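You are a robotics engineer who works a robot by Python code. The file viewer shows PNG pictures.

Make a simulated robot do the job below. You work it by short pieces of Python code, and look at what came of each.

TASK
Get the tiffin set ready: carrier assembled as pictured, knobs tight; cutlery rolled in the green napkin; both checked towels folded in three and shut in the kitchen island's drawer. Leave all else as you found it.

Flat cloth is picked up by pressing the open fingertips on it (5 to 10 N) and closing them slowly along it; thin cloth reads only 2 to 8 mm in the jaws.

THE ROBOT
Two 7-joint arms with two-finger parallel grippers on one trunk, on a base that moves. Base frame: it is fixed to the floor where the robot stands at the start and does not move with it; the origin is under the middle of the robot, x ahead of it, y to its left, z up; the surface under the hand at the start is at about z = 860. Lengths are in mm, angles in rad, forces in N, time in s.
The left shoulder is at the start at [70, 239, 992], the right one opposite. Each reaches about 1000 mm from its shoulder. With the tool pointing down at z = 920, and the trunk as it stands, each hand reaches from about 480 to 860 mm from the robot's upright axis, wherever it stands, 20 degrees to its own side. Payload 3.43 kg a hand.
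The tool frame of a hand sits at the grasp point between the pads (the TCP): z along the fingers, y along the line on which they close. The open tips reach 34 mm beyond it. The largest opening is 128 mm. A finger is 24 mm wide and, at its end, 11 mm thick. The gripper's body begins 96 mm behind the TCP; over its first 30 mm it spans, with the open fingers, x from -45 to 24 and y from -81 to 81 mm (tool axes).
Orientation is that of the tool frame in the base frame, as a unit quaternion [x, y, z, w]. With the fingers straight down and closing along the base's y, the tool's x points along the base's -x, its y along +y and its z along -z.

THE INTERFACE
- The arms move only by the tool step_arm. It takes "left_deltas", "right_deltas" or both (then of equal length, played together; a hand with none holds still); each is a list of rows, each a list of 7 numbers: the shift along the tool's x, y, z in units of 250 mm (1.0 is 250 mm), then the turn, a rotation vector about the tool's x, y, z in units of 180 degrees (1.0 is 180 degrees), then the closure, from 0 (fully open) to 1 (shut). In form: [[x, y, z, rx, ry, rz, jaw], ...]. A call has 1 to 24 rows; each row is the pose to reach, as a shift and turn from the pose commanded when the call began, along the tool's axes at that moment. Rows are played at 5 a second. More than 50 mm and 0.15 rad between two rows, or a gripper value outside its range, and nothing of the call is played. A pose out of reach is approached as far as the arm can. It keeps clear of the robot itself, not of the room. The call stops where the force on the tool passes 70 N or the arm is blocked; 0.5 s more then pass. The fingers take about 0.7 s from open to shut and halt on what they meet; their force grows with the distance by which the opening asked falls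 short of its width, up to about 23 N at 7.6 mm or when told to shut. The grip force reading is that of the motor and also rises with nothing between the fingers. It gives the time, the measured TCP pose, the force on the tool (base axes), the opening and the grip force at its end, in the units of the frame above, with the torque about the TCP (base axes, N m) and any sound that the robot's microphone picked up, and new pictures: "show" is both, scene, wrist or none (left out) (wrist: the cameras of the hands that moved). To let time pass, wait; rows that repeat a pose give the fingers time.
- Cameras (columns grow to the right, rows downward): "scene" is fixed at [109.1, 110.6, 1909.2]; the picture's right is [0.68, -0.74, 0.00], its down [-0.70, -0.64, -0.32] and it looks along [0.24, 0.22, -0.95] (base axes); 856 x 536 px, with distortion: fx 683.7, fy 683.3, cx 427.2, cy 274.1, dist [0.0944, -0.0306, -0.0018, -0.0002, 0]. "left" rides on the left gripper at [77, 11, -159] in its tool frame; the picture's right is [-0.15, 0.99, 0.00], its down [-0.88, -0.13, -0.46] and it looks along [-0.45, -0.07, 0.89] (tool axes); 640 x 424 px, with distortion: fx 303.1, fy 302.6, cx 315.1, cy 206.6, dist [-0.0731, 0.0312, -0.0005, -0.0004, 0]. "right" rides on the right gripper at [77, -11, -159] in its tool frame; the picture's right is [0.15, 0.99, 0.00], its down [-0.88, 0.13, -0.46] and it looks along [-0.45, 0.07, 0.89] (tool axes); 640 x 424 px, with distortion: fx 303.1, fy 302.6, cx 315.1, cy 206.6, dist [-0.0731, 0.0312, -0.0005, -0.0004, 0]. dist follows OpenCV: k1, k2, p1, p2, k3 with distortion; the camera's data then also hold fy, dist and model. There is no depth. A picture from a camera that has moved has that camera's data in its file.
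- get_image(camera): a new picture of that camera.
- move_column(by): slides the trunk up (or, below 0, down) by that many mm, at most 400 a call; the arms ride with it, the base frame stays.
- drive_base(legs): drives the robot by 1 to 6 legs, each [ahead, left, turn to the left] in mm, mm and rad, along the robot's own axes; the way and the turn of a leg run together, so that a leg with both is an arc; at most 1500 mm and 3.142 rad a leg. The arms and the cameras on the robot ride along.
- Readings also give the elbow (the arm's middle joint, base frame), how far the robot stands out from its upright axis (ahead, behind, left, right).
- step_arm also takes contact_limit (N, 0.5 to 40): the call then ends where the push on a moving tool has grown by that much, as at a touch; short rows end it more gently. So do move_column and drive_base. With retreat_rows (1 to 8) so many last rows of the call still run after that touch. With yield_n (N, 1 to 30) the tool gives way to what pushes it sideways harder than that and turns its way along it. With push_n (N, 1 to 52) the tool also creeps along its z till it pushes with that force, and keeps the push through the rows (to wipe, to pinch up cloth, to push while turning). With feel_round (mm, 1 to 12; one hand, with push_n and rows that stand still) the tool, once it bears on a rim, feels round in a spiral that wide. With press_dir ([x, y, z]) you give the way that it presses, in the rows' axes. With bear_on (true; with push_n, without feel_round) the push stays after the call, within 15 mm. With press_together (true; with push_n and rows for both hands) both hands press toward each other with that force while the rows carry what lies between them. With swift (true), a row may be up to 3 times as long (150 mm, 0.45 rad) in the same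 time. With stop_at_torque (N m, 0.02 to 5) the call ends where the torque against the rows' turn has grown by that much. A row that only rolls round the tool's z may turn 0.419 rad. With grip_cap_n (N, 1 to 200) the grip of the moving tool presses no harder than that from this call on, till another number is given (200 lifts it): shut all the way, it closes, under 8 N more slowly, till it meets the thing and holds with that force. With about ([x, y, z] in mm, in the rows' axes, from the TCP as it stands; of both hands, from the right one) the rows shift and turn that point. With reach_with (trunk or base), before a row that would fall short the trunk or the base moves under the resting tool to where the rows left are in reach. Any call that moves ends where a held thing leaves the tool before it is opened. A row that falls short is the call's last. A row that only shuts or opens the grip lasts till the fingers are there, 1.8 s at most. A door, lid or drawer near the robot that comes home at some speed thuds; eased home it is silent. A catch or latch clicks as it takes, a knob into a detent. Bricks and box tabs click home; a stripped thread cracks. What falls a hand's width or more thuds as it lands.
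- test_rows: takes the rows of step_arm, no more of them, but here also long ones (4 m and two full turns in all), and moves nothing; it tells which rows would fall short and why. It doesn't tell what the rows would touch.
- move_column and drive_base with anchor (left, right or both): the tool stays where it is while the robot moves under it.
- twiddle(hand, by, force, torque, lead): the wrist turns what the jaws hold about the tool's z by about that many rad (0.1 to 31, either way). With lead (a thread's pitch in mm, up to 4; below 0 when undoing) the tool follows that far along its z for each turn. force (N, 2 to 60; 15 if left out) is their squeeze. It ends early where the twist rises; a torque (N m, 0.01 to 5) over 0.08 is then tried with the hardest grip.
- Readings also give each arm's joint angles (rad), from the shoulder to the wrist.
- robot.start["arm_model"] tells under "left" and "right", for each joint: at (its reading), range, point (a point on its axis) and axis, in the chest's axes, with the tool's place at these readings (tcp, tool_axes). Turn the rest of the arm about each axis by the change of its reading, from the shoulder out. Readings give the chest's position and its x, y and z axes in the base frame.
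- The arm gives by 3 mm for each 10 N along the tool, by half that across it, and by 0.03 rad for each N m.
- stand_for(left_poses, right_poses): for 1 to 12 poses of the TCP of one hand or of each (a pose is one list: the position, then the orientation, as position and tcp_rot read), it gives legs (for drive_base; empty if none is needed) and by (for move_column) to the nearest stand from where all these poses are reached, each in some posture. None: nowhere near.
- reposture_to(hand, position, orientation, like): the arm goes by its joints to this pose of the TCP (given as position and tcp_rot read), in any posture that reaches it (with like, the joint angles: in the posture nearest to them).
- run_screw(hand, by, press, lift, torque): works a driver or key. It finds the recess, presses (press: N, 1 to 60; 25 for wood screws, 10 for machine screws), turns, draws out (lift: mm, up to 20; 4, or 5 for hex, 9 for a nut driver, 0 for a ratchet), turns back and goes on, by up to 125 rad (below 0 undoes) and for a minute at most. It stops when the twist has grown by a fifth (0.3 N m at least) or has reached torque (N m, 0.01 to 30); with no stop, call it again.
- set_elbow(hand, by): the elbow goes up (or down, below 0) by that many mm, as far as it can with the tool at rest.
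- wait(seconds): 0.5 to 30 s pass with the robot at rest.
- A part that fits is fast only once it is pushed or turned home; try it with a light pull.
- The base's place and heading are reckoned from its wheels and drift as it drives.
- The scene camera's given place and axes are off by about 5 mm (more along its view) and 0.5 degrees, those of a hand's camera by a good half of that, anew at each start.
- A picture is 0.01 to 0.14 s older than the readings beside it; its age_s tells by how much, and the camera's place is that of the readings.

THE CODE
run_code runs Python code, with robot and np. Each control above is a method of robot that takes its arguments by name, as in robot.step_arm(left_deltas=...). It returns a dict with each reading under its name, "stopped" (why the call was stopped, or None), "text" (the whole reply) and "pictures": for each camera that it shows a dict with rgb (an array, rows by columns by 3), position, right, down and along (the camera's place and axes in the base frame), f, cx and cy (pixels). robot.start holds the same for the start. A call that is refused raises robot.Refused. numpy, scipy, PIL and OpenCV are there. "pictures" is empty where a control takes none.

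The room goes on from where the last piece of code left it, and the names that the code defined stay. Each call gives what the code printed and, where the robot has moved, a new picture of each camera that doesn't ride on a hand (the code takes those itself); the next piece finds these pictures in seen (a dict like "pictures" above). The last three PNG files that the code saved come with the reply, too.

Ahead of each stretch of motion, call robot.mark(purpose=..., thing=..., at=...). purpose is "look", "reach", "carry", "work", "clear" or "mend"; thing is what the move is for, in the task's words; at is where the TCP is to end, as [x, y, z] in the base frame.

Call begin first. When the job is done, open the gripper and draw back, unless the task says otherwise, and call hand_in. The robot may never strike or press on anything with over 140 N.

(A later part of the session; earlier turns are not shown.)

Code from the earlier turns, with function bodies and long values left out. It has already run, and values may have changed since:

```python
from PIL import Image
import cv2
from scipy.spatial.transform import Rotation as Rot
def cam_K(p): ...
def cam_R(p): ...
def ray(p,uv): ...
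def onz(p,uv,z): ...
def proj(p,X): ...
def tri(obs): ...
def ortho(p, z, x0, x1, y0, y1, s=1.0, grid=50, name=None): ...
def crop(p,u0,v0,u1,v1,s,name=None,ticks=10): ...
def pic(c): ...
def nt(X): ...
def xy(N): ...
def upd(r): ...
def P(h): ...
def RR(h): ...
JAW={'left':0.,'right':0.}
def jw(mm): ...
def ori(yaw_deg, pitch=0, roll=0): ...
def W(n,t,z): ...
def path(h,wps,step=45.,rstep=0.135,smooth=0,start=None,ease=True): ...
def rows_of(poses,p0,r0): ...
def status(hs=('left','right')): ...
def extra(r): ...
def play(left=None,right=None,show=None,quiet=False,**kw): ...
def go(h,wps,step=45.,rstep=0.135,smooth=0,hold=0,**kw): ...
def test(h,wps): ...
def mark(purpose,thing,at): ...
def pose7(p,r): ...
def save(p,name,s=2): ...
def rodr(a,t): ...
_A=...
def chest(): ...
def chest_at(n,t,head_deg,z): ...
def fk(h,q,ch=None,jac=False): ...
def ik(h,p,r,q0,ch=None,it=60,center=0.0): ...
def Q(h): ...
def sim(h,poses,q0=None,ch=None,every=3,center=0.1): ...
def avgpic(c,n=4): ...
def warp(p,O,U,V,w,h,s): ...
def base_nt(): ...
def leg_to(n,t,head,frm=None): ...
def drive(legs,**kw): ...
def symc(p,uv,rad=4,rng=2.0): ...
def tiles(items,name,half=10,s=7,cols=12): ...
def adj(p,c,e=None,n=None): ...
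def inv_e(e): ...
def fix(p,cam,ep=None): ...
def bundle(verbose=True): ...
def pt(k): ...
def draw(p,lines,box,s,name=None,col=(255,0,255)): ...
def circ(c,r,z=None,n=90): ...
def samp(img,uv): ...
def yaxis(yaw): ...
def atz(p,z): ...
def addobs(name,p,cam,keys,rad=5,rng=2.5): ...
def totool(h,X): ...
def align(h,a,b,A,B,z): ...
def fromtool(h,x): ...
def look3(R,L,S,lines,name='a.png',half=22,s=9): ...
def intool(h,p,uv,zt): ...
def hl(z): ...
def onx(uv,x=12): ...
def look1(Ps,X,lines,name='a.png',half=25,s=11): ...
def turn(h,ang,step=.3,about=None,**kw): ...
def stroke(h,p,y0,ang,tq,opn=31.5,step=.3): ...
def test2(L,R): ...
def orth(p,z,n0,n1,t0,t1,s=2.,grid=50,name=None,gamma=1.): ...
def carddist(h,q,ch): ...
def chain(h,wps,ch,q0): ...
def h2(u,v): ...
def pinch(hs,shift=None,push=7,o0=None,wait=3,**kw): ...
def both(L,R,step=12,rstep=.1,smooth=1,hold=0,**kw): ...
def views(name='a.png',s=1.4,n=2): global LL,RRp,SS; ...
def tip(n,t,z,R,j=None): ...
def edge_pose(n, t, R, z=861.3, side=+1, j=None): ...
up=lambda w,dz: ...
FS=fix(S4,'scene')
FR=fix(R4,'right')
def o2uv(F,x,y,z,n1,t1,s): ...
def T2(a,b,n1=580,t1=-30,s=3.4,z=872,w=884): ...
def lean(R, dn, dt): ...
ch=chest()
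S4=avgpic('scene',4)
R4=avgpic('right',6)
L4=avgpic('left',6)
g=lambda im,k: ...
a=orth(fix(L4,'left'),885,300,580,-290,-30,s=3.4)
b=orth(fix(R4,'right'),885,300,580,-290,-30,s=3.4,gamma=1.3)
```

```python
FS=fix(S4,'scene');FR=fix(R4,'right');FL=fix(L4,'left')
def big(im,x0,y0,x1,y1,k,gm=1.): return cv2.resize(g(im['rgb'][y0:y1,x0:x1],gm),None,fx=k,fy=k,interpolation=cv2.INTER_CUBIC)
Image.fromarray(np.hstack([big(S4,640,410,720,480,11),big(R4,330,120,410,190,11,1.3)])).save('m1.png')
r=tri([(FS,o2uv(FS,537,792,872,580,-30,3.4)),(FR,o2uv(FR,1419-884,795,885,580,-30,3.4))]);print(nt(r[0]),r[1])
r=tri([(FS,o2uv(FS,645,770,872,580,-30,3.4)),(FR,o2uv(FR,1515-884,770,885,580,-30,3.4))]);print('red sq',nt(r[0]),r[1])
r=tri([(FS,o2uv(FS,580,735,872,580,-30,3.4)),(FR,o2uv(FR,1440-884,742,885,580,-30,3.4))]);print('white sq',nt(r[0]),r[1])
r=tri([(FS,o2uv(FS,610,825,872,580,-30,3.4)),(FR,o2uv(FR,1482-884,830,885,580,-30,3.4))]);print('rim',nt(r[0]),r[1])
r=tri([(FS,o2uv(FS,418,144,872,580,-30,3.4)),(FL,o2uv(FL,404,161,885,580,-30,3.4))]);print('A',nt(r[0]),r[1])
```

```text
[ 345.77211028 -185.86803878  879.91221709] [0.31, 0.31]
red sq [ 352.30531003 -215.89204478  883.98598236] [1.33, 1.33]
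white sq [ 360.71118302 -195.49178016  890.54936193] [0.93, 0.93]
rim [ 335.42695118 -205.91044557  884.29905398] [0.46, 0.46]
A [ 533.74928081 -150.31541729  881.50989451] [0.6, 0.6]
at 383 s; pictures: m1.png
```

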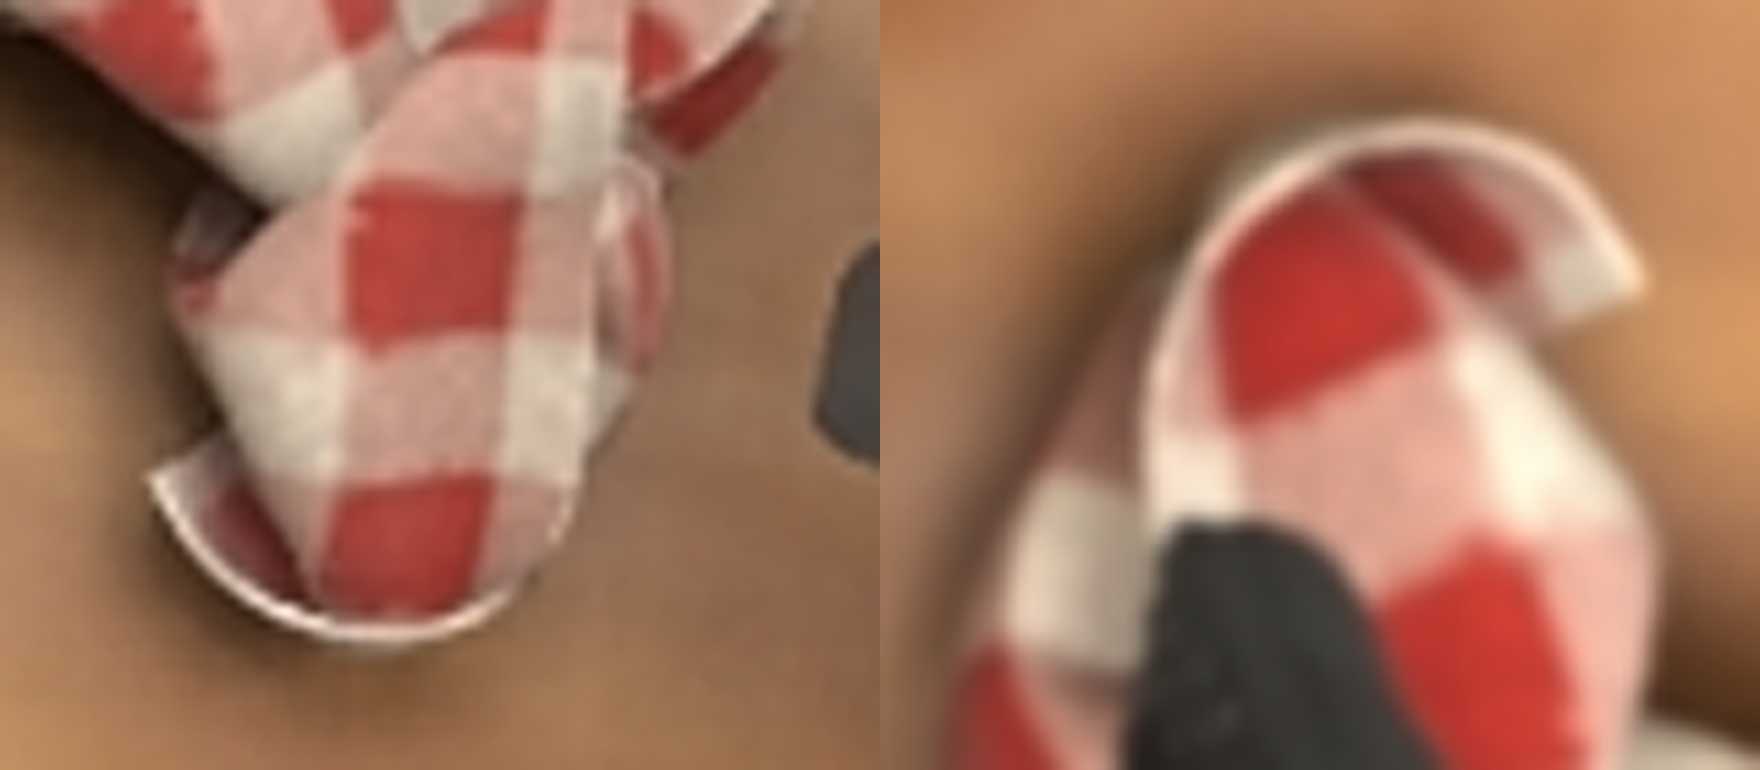

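```python
mark('reach','near corner of the red checked towel',W(333,-190,900))
r=upd(robot.move_column(by=110,anchor='both'));print(r['stopped']);status()
RB=ori(-120)
test('right',[(W(345,-205,965),ori(-90)),(W(333,-190,938),RB),(W(333,-190,900),RB),(W(345,-197,900),RB)])
print(nt(chest()[0]))
```

```text
None
left nt [546.  -85.1 999. ] ypr [ 0.2 -0.1  0.5] F [ 0.1  0.7 -0.2] T [-0.12, -0.01, -0.02] open 68.8 grip 0.1 q [1.541, 0.241, -1.986, 1.847, 1.414, -1.18, 1.642] elb [ 529.  224. 1372.]
right nt [ 385.6 -266.1 1000.1] ypr [-0.  14.2  0. ] F [0.6 1.1 0. ] T [-0.2, 0.04, 0.02] open 49.8 grip 0.0 q [1.328, 0.744, -1.848, 2.32, -1.761, 1.368, -1.539] elb [ 434. -595. 1308.]
every row is in reach
[  43.38025652  -91.07806182 1397.3       ]
at 385 s; pictures: scene
```

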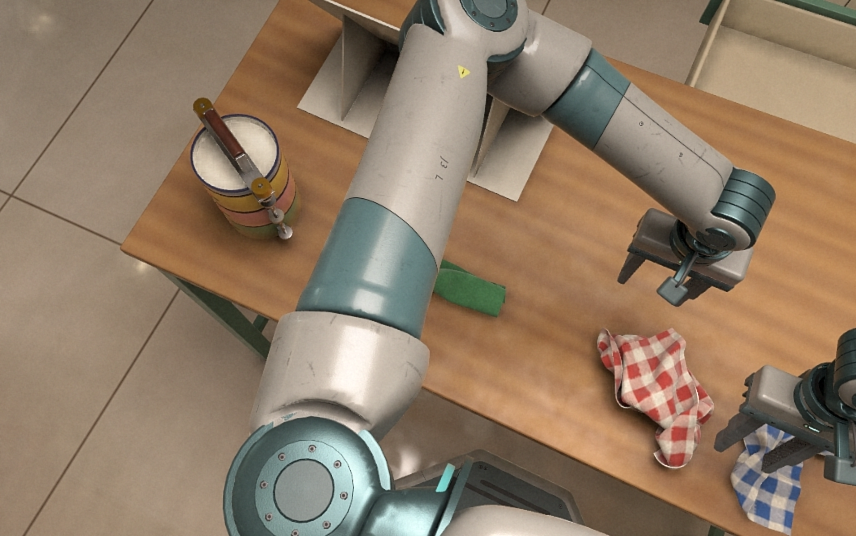

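```python
RB=ori(-120)
go('right',[(W(350,-225,975),ori(-75,4),jw(36)),(W(333,-190,940),RB,jw(30))],step=25,rstep=.145,smooth=1,hold=1)
R4=avgpic('right',6);FR=fix(R4,'right')
im=R4['rgb'].copy()
pts=[W(345.8,-186,880),W(335.4,-206,884)]
p=W(333,-190,900)
for sy in (1,-1):
    pts+= [p+RB.apply([x,sy*y,zz]) for x in (-12,12) for y in (15,26) for zz in (16,)]
uv=proj(FR,np.array(pts));k=5;x0,y0=200,60
im=cv2.resize(g(im[y0:y0+200,x0:x0+260],1.3),None,fx=k,fy=k,interpolation=cv2.INTER_CUBIC)
for i,(u,v) in enumerate(uv): cv2.circle(im,(int((u-x0+.5)*k),int((v-y0+.5)*k)),4,(0,255,0) if i<2 else (0,0,255),-1)
Image.fromarray(im).save('m1.png')
```

```text
>> right joints allow a turn about the tool's z of: [2.443, -4.538]
right nt [ 333.1 -188.9  940.2] ypr [-1.201e+02  1.000e-01  1.000e-01] F [ 0.  -0.6  0.2] T [0.13, 0.02, 0.0] open 29.8 grip 0.1 q [0.843, 0.532, -1.634, 2.424, -2.32, 1.752, 0.801] elb [ 396. -517. 1139.]
at 389 s; pictures: scene, m1.png
```

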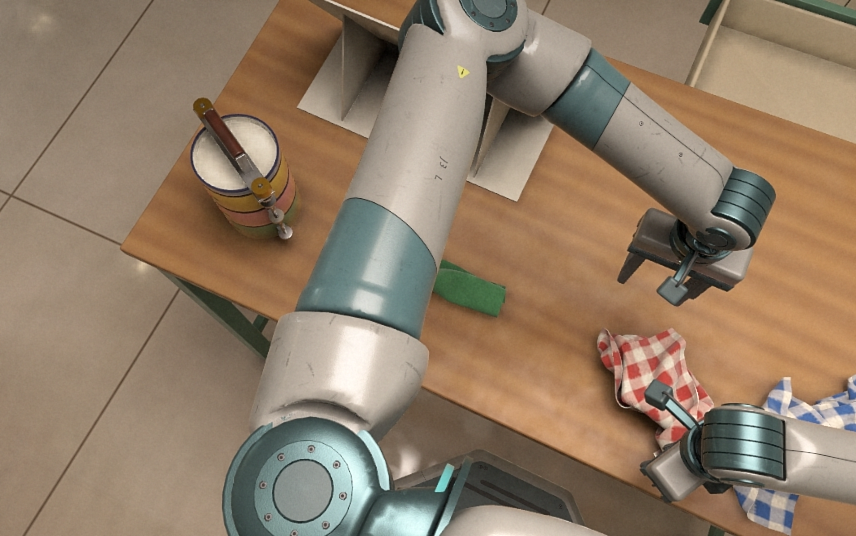

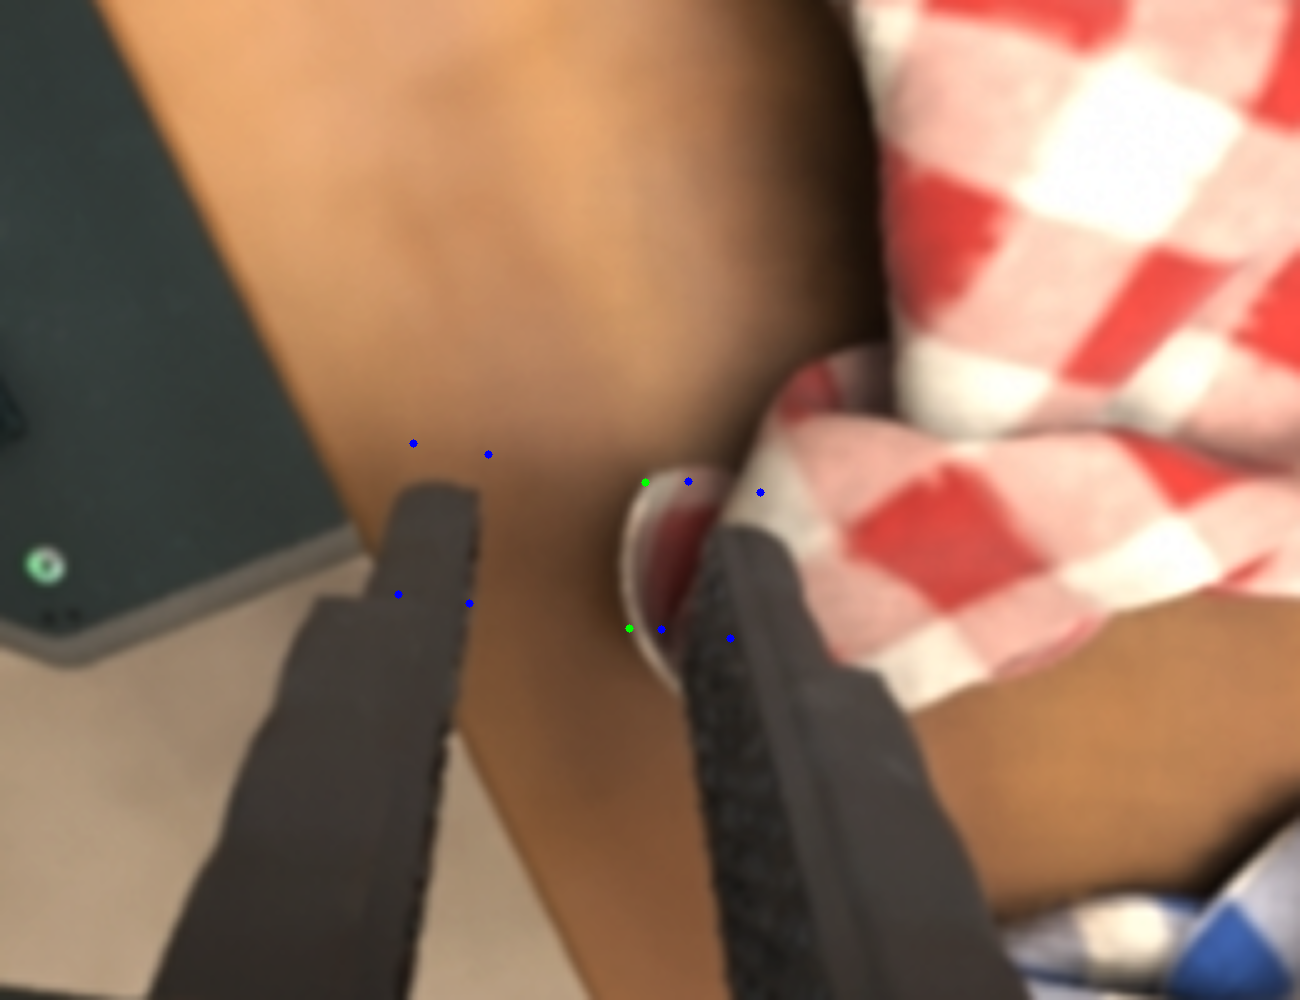

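```python
RB=ori(-120);u=np.array([.866,-.5]);c=np.array([333.,-190.])+2*u
go('right',[(W(*c,900),RB,jw(30))],step=12,hold=1)
def snap(h,name,k=4,gm=None,box=(190,60,460,280)):
    p=avgpic(h,3);gm=gm or (1.3 if h=='right' else .85)
    im=big(p,*box,k,gm)
    if name: Image.fromarray(im).save(name)
    return im
snap('right','m1.png')
```

```text
>> right joints allow a turn about the tool's z of: [2.618, -4.363]
right nt [ 334.8 -190.7  899.8] ypr [-120.1    0.     0.2] F [-0.  -0.1  0.2] T [0.0, 0.01, 0.0] open 29.8 grip 0.0 q [0.796, 0.552, -1.672, 2.339, -2.403, 1.672, 0.738] elb [ 380. -525. 1128.]
at 390 s; pictures: scene, m1.png
```

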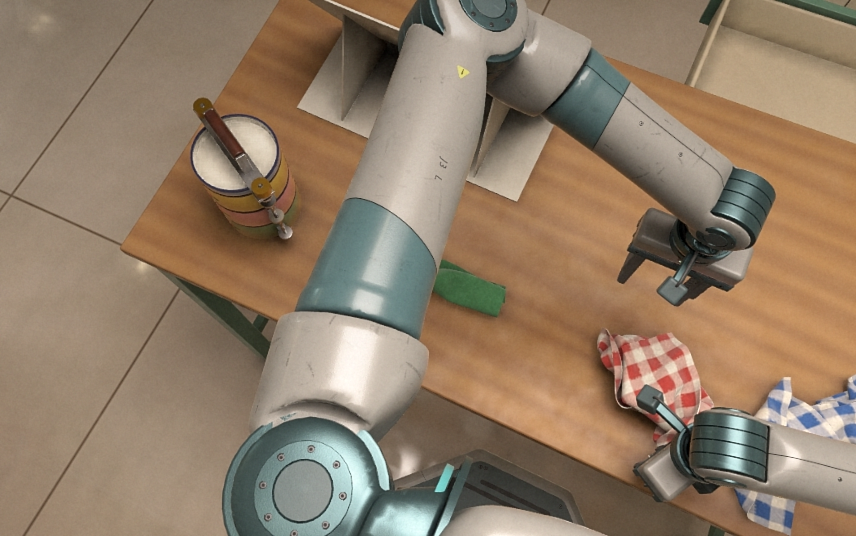

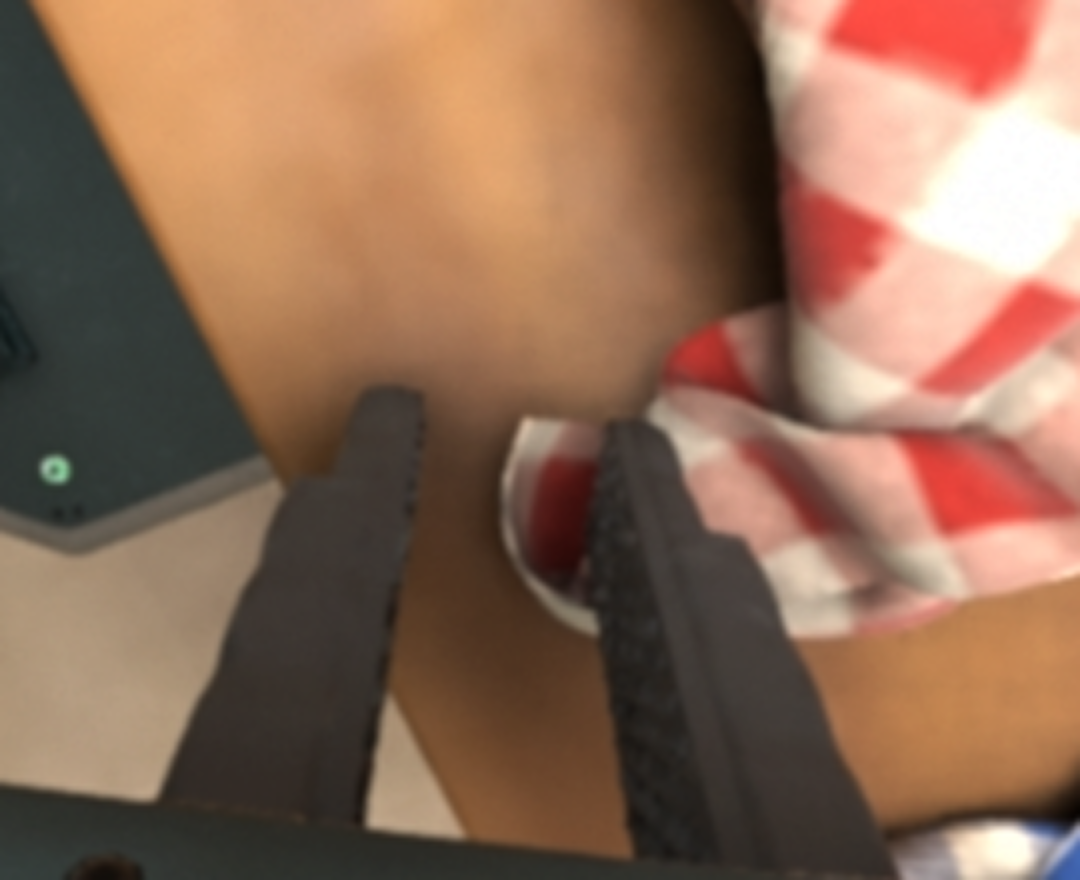

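```python
ps=[(W(*c,897.5),RB,jw(30))]+[(W(*(c+u*(30-o)/2*.9),897.5),RB,jw(o)) for o in (24,18,12)]+[(W(*(c+u*11.5),897.5),RB,1.),(W(*(c+u*13),897.5),RB,1.),(W(*(c+u*13),897.5),RB,1.)]
play(right=ps)
a=snap('right',None,3)
mark('work','spread the red checked towel',W(365,-275,965))
go('right',[(W(346,-200,925),ori(-105),1.),(W(350,-245,955),ori(-40),1.),(W(375,-285,965),ori(15),1.)],step=25,rstep=.145,smooth=1,hold=1)
b=snap('right',None,3)
Image.fromarray(np.hstack([a,b])).save('m1.png')
S4=avgpic('scene',4);L4=avgpic('left',4)
Image.fromarray(np.hstack([orth(fix(S4,'scene'),885,300,580,-330,-30,s=3),orth(fix(L4,'left'),885,300,580,-330,-30,s=3,gamma=.85)])).save('m2.png')
```

```text
>> right joints allow a turn about the tool's z of: [2.793, -4.363]
right nt [ 345.3 -197.6  898.2] ypr [-119.9   -0.    -0.2] F [-0.3  0.1  0.2] T [0.0, -0.02, -0.01] open 1.9 grip 23.0 q [0.806, 0.574, -1.663, 2.323, -2.386, 1.646, 0.703] elb [ 380. -533. 1134.]
  >> right joints allow a turn about the tool's z of: [5.061, -1.745]
right nt [ 375.4 -285.2  964.1] ypr [15.   0.   0.3] F [0.3 0.1 0.2] T [-0.05, 0.04, -0.04] open 1.9 grip 22.3 q [1.414, 0.726, -2.164, 2.457, -2.217, 1.251, -1.522] elb [ 441. -592. 1326.]
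at 397 s; pictures: scene, m1.png, m2.png
```

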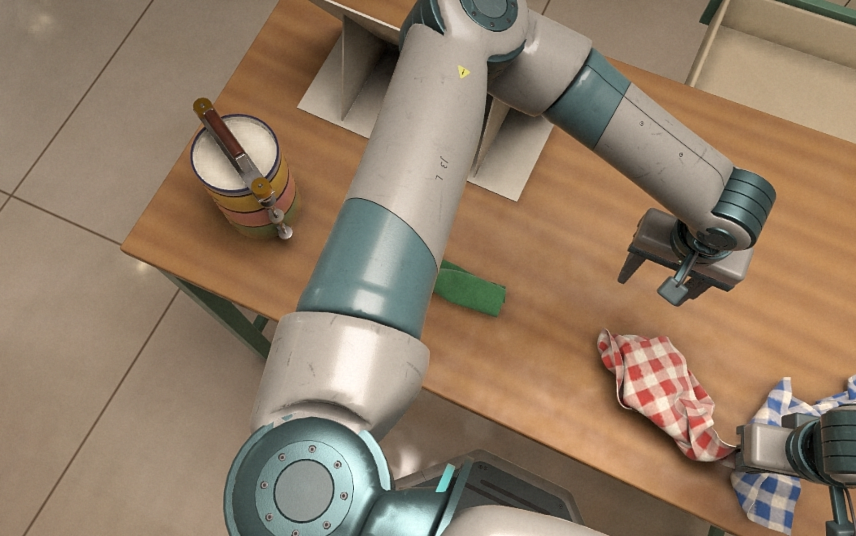

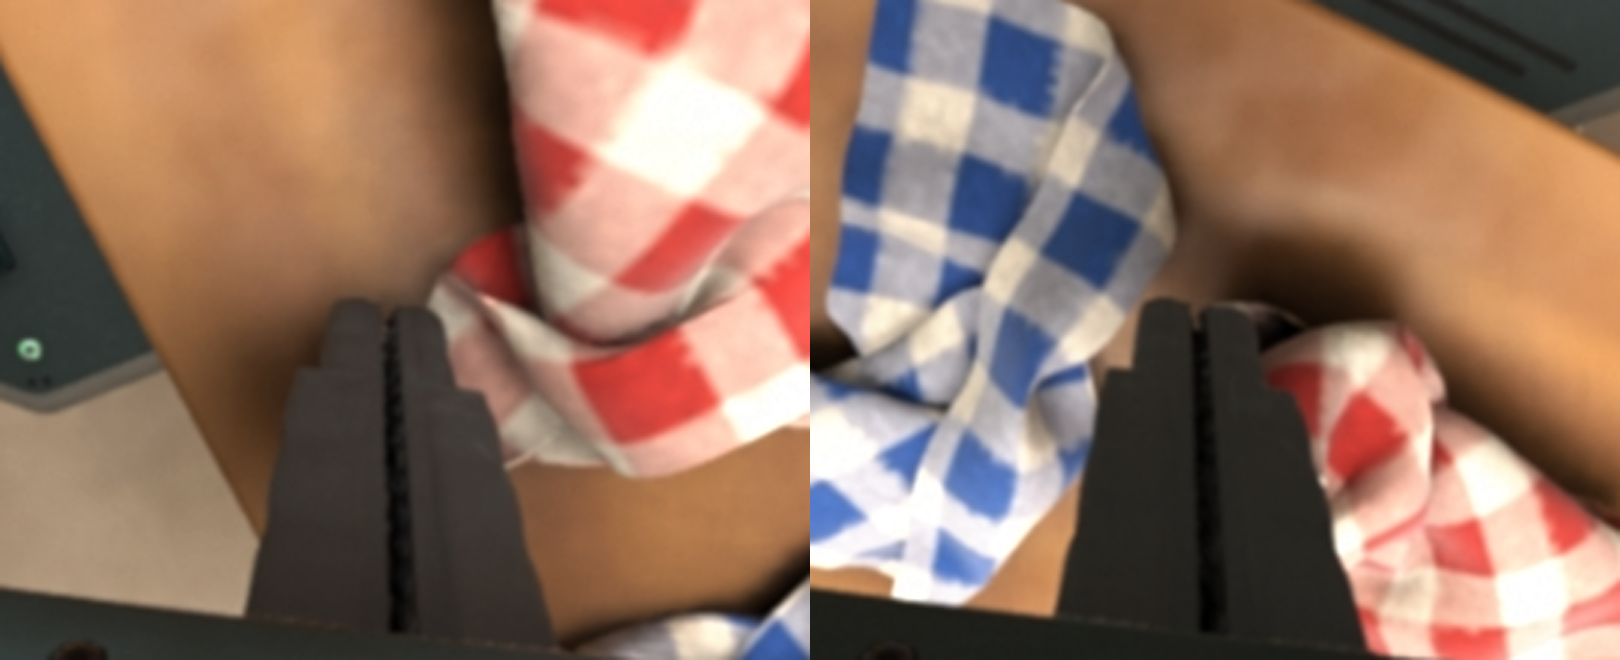

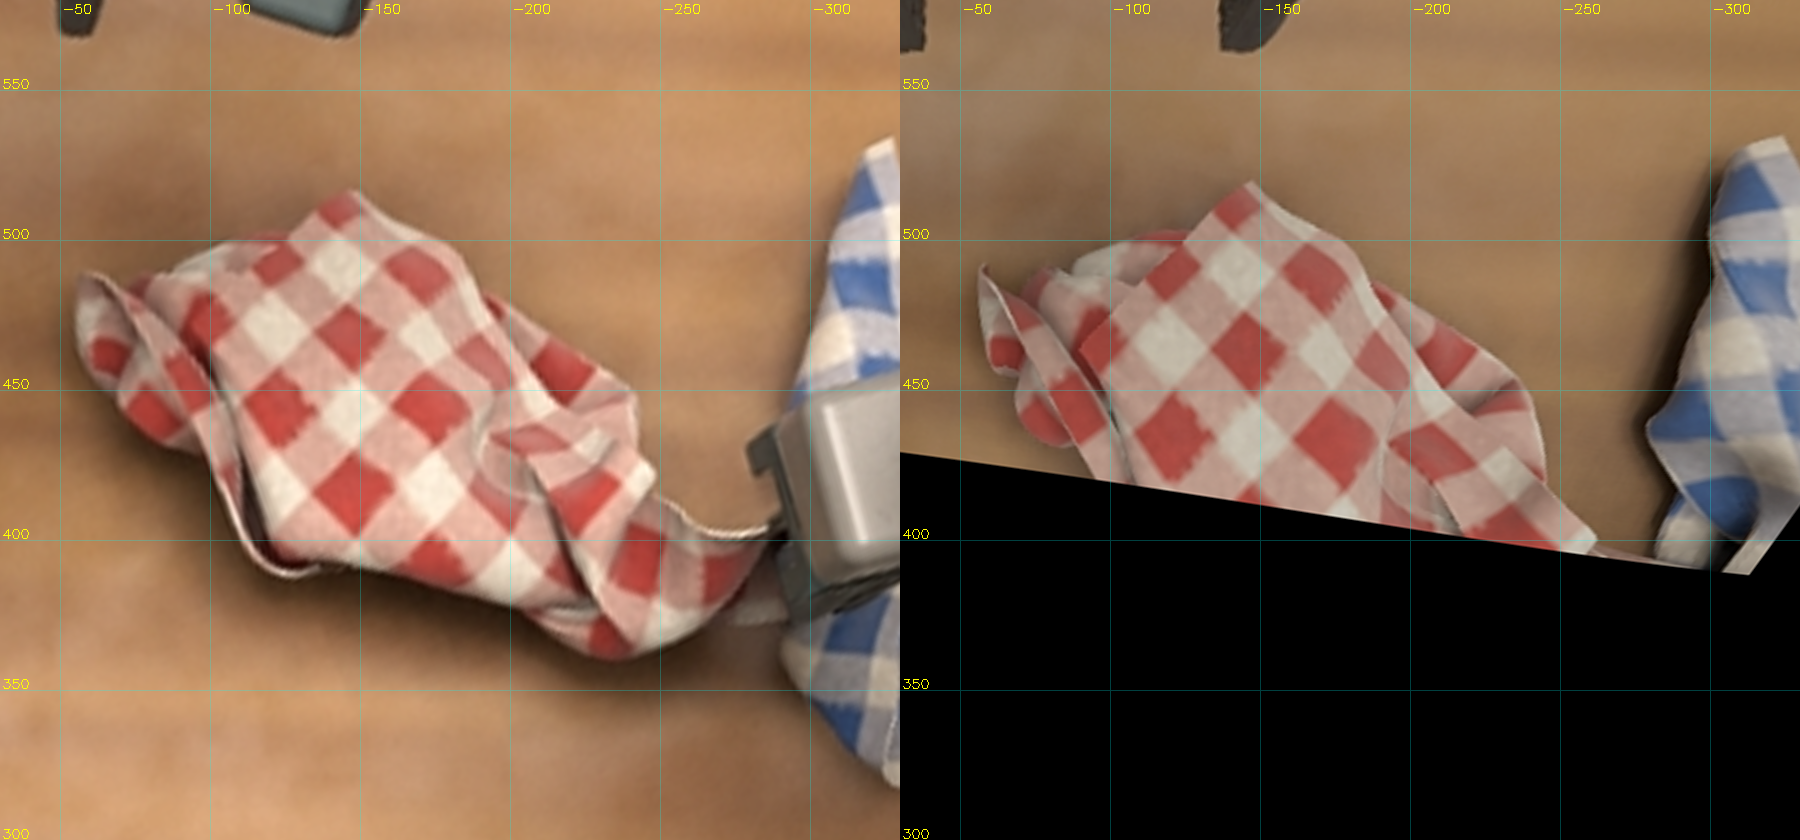

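```python
FS=fix(S4,'scene');FL=fix(L4,'left')
for nm,a,b in [('A',(354,190),(1252,181)),('red',(340,210),(1235,205)),('white',(342,267),(1240,280)),('red r',(420,273),(1315,278)),('red l',(278,262),(1175,275))]:
    r=tri([(FS,o2uv(FS,*a,885,580,-30,3)),(FL,o2uv(FL,b[0]-900,b[1],885,580,-30,3))]);print(nm,nt(r[0]).round(1),r[1])
Image.fromarray(big(L4,150,30,350,190,6,.85)).save('m1.png')
```

```text
A [ 523.4 -151.9  866.9] [0.02, 0.02]
red [ 513.6 -144.8  874.7] [0.7, 0.7]
white [ 485.4 -140.1  901.1] [0.55, 0.55]
red r [ 487.4 -168.2  888.4] [1.01, 1.01]
red l [ 486.7 -119.2  902.2] [0.25, 0.25]
at 397 s; pictures: m1.png
```

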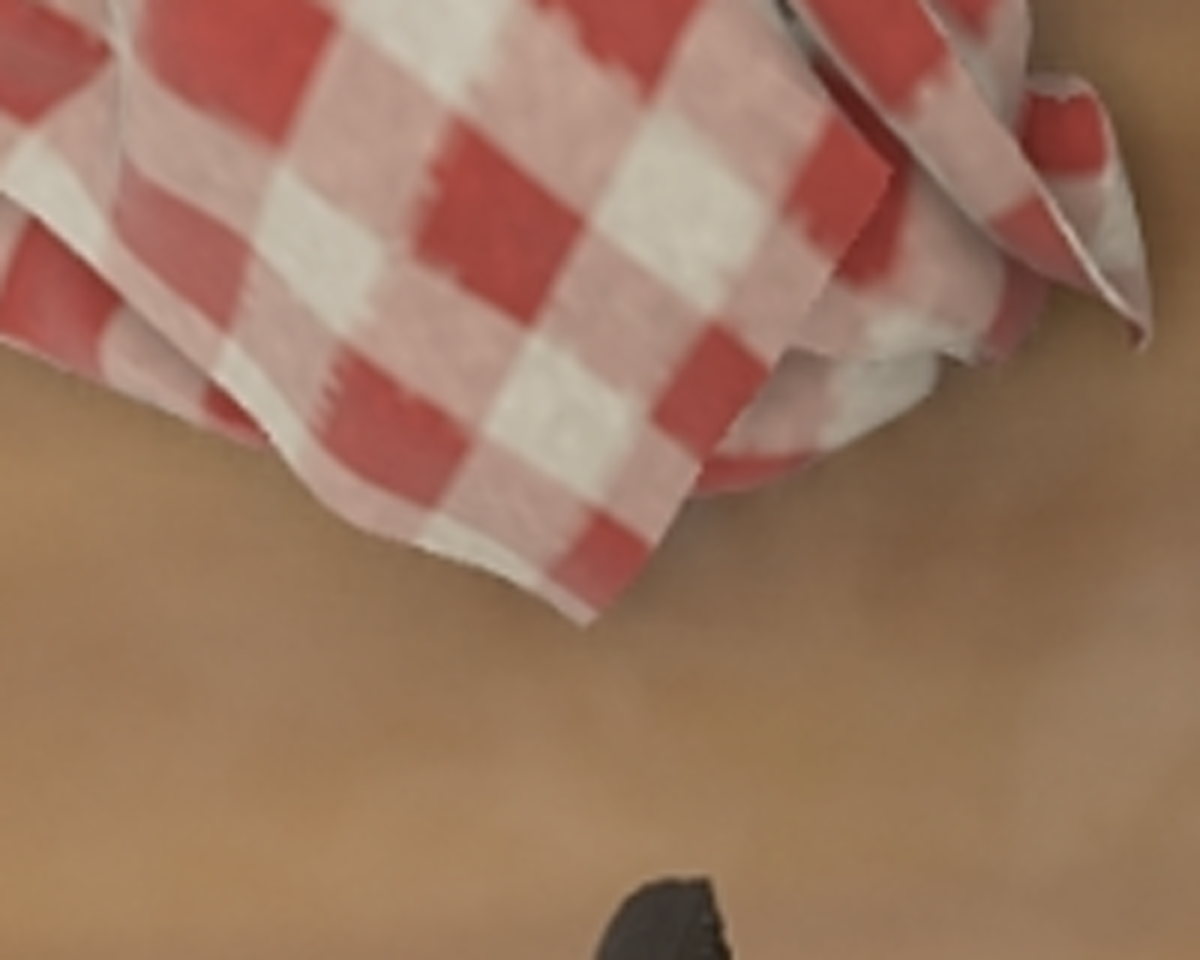

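```python
RA=ori(-5)
mark('reach','far corner of the red checked towel',W(516,-151,896))
go('left',[(W(520,-148,945),RA,jw(54)),(W(516,-151,895.8),RA,jw(54))],step=24,smooth=1,hold=1)
a=snap('left',None,3,box=(190,90,460,310))
p=W(516,-151,895.8)
play(left=[(p,RA,jw(o)) for o in (46,38,30,22,14)]+[(p,RA,1.)]*3)
b=snap('left',None,3,box=(190,90,460,310))
Image.fromarray(np.hstack([a,b])).save('m1.png')
```

```text
>> left joints allow a turn about the tool's z of: [4.712, -2.269]
left nt [ 515.5 -151.3  896. ] ypr [-5.   0.  -0.3] F [-0.6  0.5 -0.2] T [-0.07, -0.13, 0.0] open 55.7 grip 0.0 q [1.358, 0.065, -2.051, 1.665, 1.279, -1.108, 1.63] elb [ 523.  151. 1291.]
  >> left joints allow a turn about the tool's z of: [4.712, -2.269]
left nt [ 516.4 -150.8  895.3] ypr [-5.  -0.1  0.2] F [-0.3  0.6 -0.1] T [-0.08, -0.11, -0.01] open 2.9 grip 2.6 q [1.356, 0.061, -2.053, 1.66, 1.279, -1.114, 1.63] elb [ 523.  148. 1291.]
at 406 s; pictures: scene, m1.png
```

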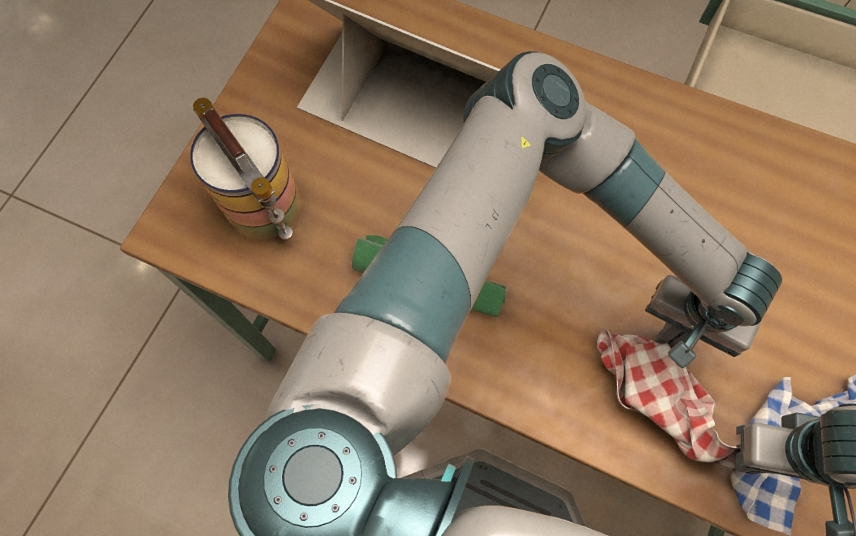

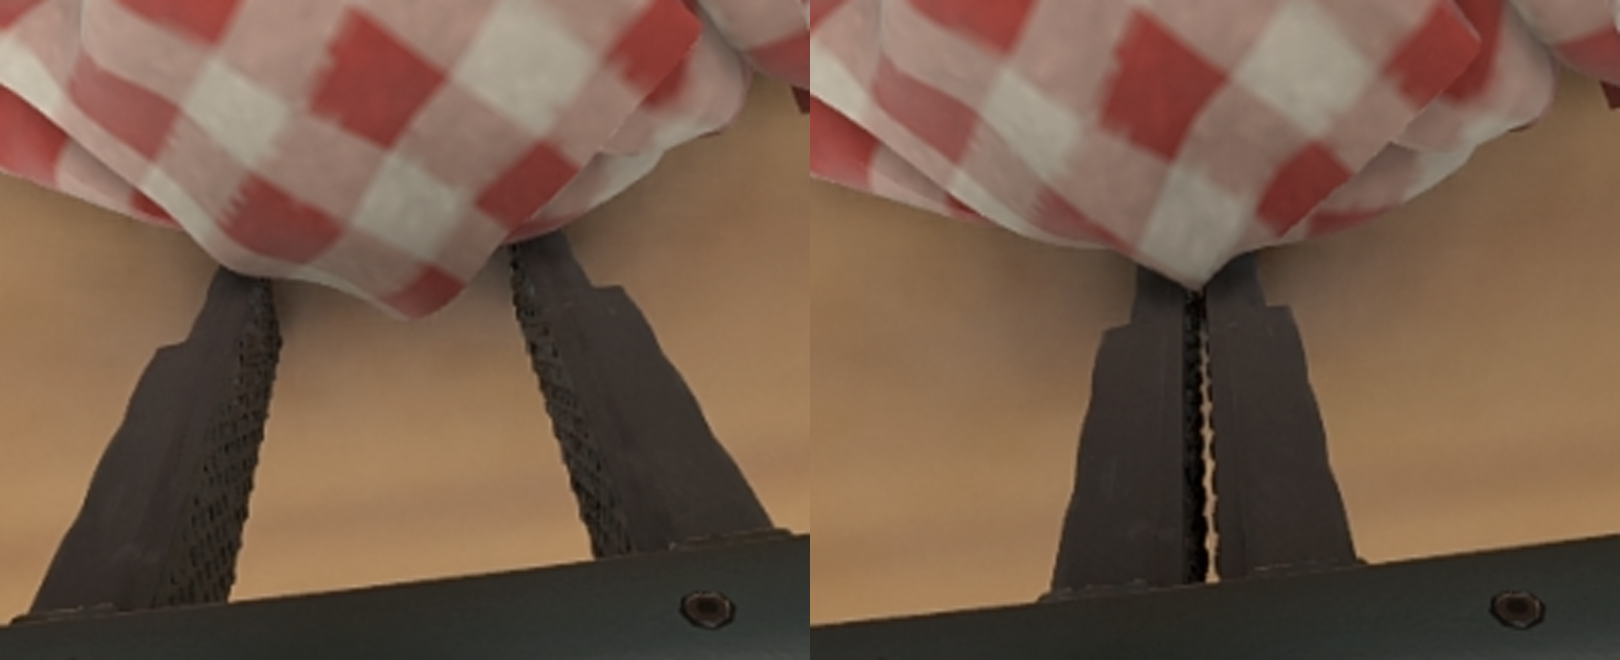

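```python
Lw=[(W(540,-110,990),ori(0),1.),(W(580,-20,1130),ori(15),1.),(W(600,15,1240),ori(25),1.)]
Rw=[(W(430,-265,1020),ori(35),1.),(W(550,-215,1135),ori(55),1.),(W(600,-190,1240),ori(60),1.)]
q=chain('left',[w[:2] for w in Lw],chest(),Q('left'));q=chain('right',[w[:2] for w in Rw],chest(),Q('right'))
test2([w[:2] for w in Lw],[w[:2] for w in Rw])
print([np.linalg.norm(a[0]-b[0]).round() for a,b in zip(Lw,Rw)])
```

```text
left [ 540. -110.  990.] [ 1.34  0.24 -1.75  1.81  1.29 -1.4   1.6 ] err 0.0 marg 0.61 card 231.0
left [ 580.  -20. 1130.] [ 1.59  0.46 -1.68  1.91  1.55 -1.47  1.71] err 0.0 marg 0.54 card 227.0
left [ 600.   15. 1240.] [ 1.81  0.52 -1.68  1.86  1.77 -1.52  1.76] err 0.0 marg 0.49 card 274.0
right [ 430. -265. 1020.] [ 1.39  0.74 -1.86  2.38 -1.96  1.4  -2.05] err 0.0 marg 0.13 card 483.0
right [ 550. -215. 1135.] [ 1.65  0.59 -1.75  2.06 -1.57  1.42 -2.63] err 0.0 marg 0.37 card 402.0
right [ 600. -190. 1240.] [ 1.79  0.51 -1.65  1.86 -1.38  1.55 -2.84] err 0.0 marg 0.16 card 412.0
every row is in reach
[np.float64(192.0), np.float64(197.0), np.float64(205.0)]
at 406 s; pictures: scene
```

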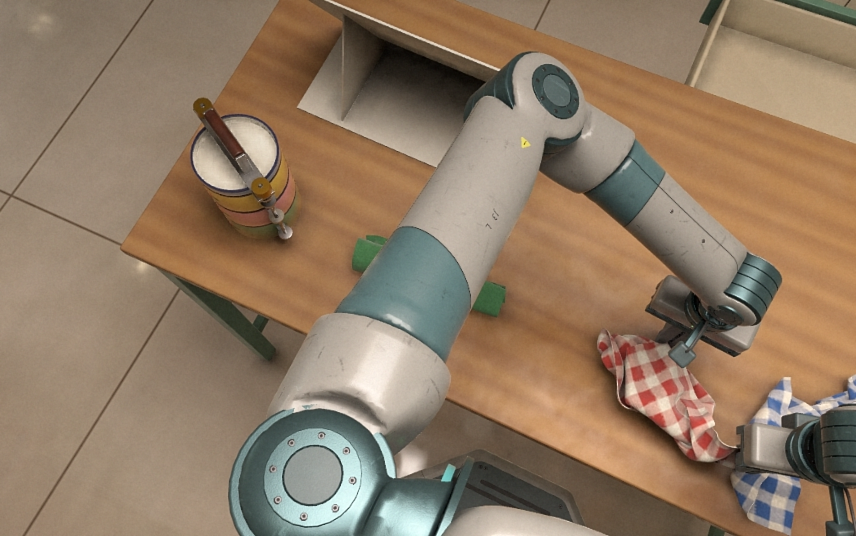

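```python
def path2(Lw,Rw,step=30.,rstep=.13,smooth=1):
    D={};H=('left','right');Wp={'left':Lw,'right':Rw};S={}
    for h in H:
        Ps=[P(h)];Rs=[RR(h)];Js=[JAW[h]]
        for p,r,j in Wp[h]:
            Ps.append(Ps[-1] if p is None else np.array(p,float));Rs.append(Rs[-1] if r is None else r);Js.append(Js[-1] if j is None else j)
        S[h]=(Ps,Rs,Js)
    st=np.broadcast_to(step,len(Lw))
    ms=[max(2,int(np.ceil(20*max(max(np.linalg.norm(S[h][0][i+1]-S[h][0][i])/st[i],(S[h][1][i].inv()*S[h][1][i+1]).magnitude()/rstep,abs(S[h][2][i+1]-S[h][2][i])/.35) for h in H)))) for i in range(len(Lw))]
    for h in H:
        Ps,Rs,Js=S[h];dP=[Ps[0][None]];dQ=[Rs[0].as_quat()[None]];dJ=[[Js[0]]]
        for i,m in enumerate(ms):
            s=np.arange(1,m+1)/m
            dP.append(Ps[i]+s[:,None]*(Ps[i+1]-Ps[i]));dJ.append(Js[i]+s*(Js[i+1]-Js[i]))
            dQ.append((Rs[i]*Rot.from_rotvec(s[:,None]*(Rs[i].inv()*Rs[i+1]).as_rotvec())).as_quat())
        dP=np.vstack(dP);dQ=np.vstack(dQ);dJ=np.concatenate(dJ)
        for i in range(1,len(dQ)):
            if dQ[i]@dQ[i-1]<0: dQ[i]*=-1
        if smooth:
            k=int(smooth*20)
            def sm(A):
                A=A.reshape(len(A),-1);B=np.vstack([np.repeat(A[:1],k,0),A,np.repeat(A[-1:],k,0)])
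                return np.stack([np.convolve(B[:,c],np.ones(k+1)/(k+1),'valid') for c in range(B.shape[1])],1)
            dP=sm(dP);dQ=sm(dQ);dJ=sm(dJ)[:,0]
        N=len(dP)-1;n=max(1,int(np.ceil(N/20.)));idx=np.round(np.arange(1,n+1)*N/n).astype(int)
        D[h]=[(dP[i],Rot.from_quat(dQ[i]),float(np.clip(dJ[i],0,1))) for i in idx]
    return D
def duo(Lw,Rw,step=30.,rstep=.13,smooth=1,hold=0,**kw):
    D=path2(Lw,Rw,step,rstep,smooth)
    return play(**{h:v+[v[-1]]*hold for h,v in D.items()},**kw)
def look3(name='v1.png',k=1.45):
    global S4,L4,R4,FS,FL,FR
    S4=avgpic('scene',4);L4=avgpic('left',3);R4=avgpic('right',3);FS=fix(S4,'scene');FL=fix(L4,'left');FR=fix(R4,'right')
    if name: Image.fromarray(np.hstack([big(L4,0,0,640,330,k,.85),big(R4,0,0,640,330,k,1.25)])).save(name)
mark('work','spread the red checked towel',W(600,15,1240))
duo(Lw,Rw,step=28,hold=2)
look3()
Image.fromarray(big(S4,500,100,856,536,2.5)).save('m1.png')
```

```text
>> left joints allow a turn about the tool's z of: [4.712, -1.571] | right joints allow a turn about the tool's z of: [6.283, -0.175]
left nt [ 600.8   15.6 1240. ] ypr [24.8  0.3 -0.1] F [-0.1  0.8 -0.9] T [-0.12, -0.04, -0.01] open 2.7 grip 2.7 q [1.902, 0.506, -1.798, 1.869, 1.831, -1.426, 1.74] elb [ 477.  331. 1518.]
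right nt [ 599.8 -188.9 1239.9] ypr [59.9 -0.1 -0.1] F [ 0.2 -0.4 -0.3] T [0.05, 0.06, -0.02] open 1.9 grip 22.8 q [1.957, 0.489, -1.869, 1.876, -1.281, 1.368, -2.875] elb [ 477. -501. 1536.]
at 411 s; pictures: scene, v1.png, m1.png
```

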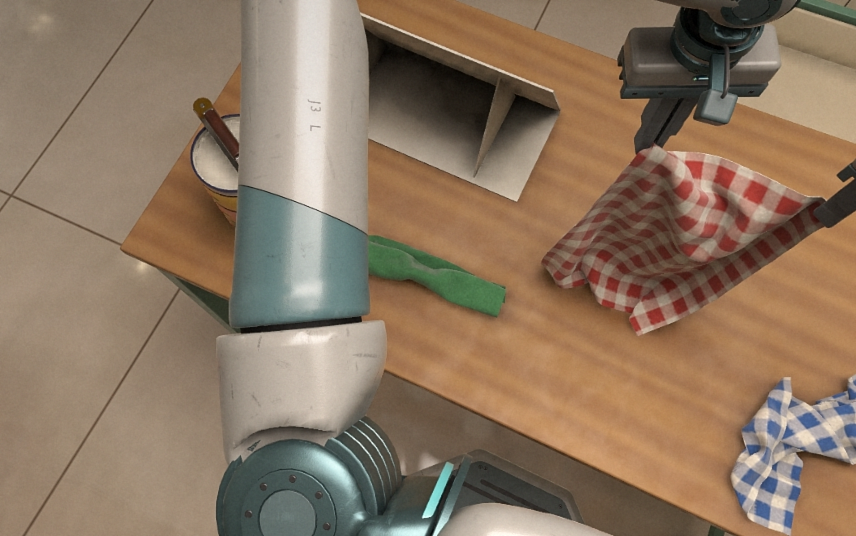

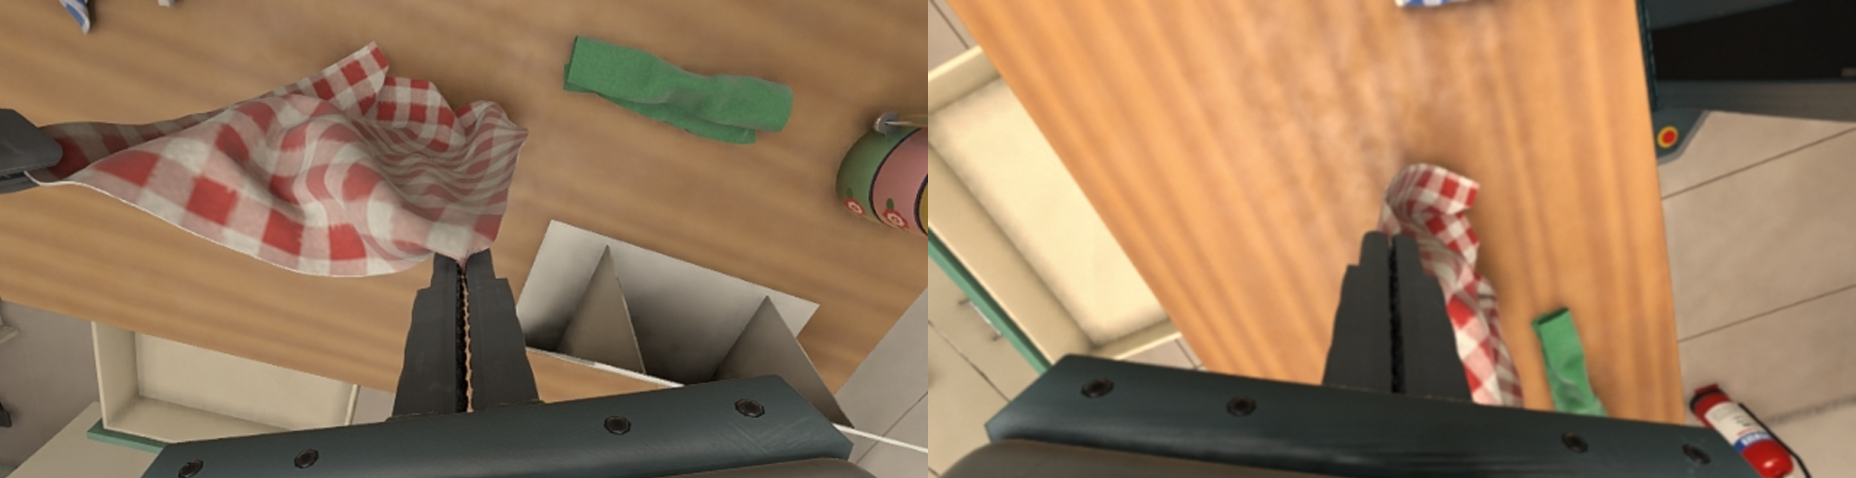

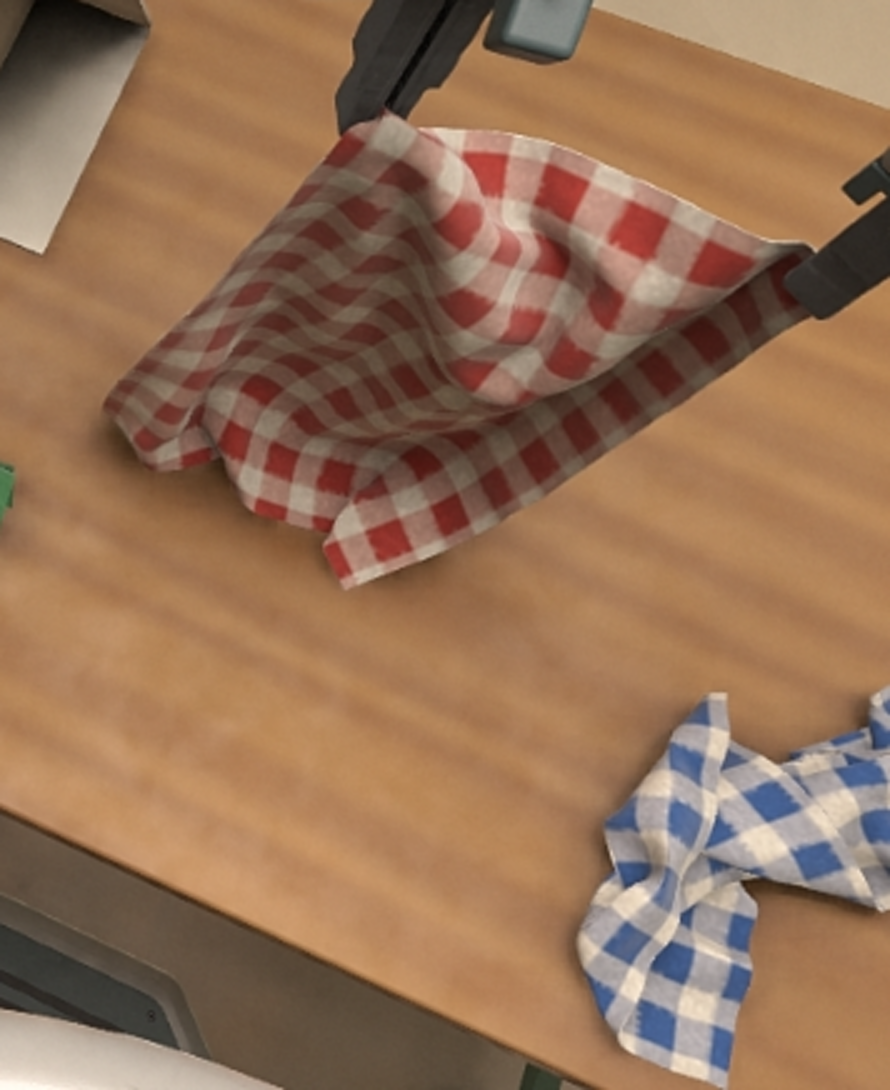

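```python
Image.fromarray(np.hstack([big(S4,620,120,850,290,4),big(L4,0,40,360,210,4,.8)[:, :1000]])).save('m1.png')
Image.fromarray(big(L4,0,20,380,220,4.5,.8)).save('m2.png')
Image.fromarray(big(S4,520,120,850,350,5)).save('m3.png')
```

```text
at 411 s; pictures: m1.png, m2.png, m3.png
```

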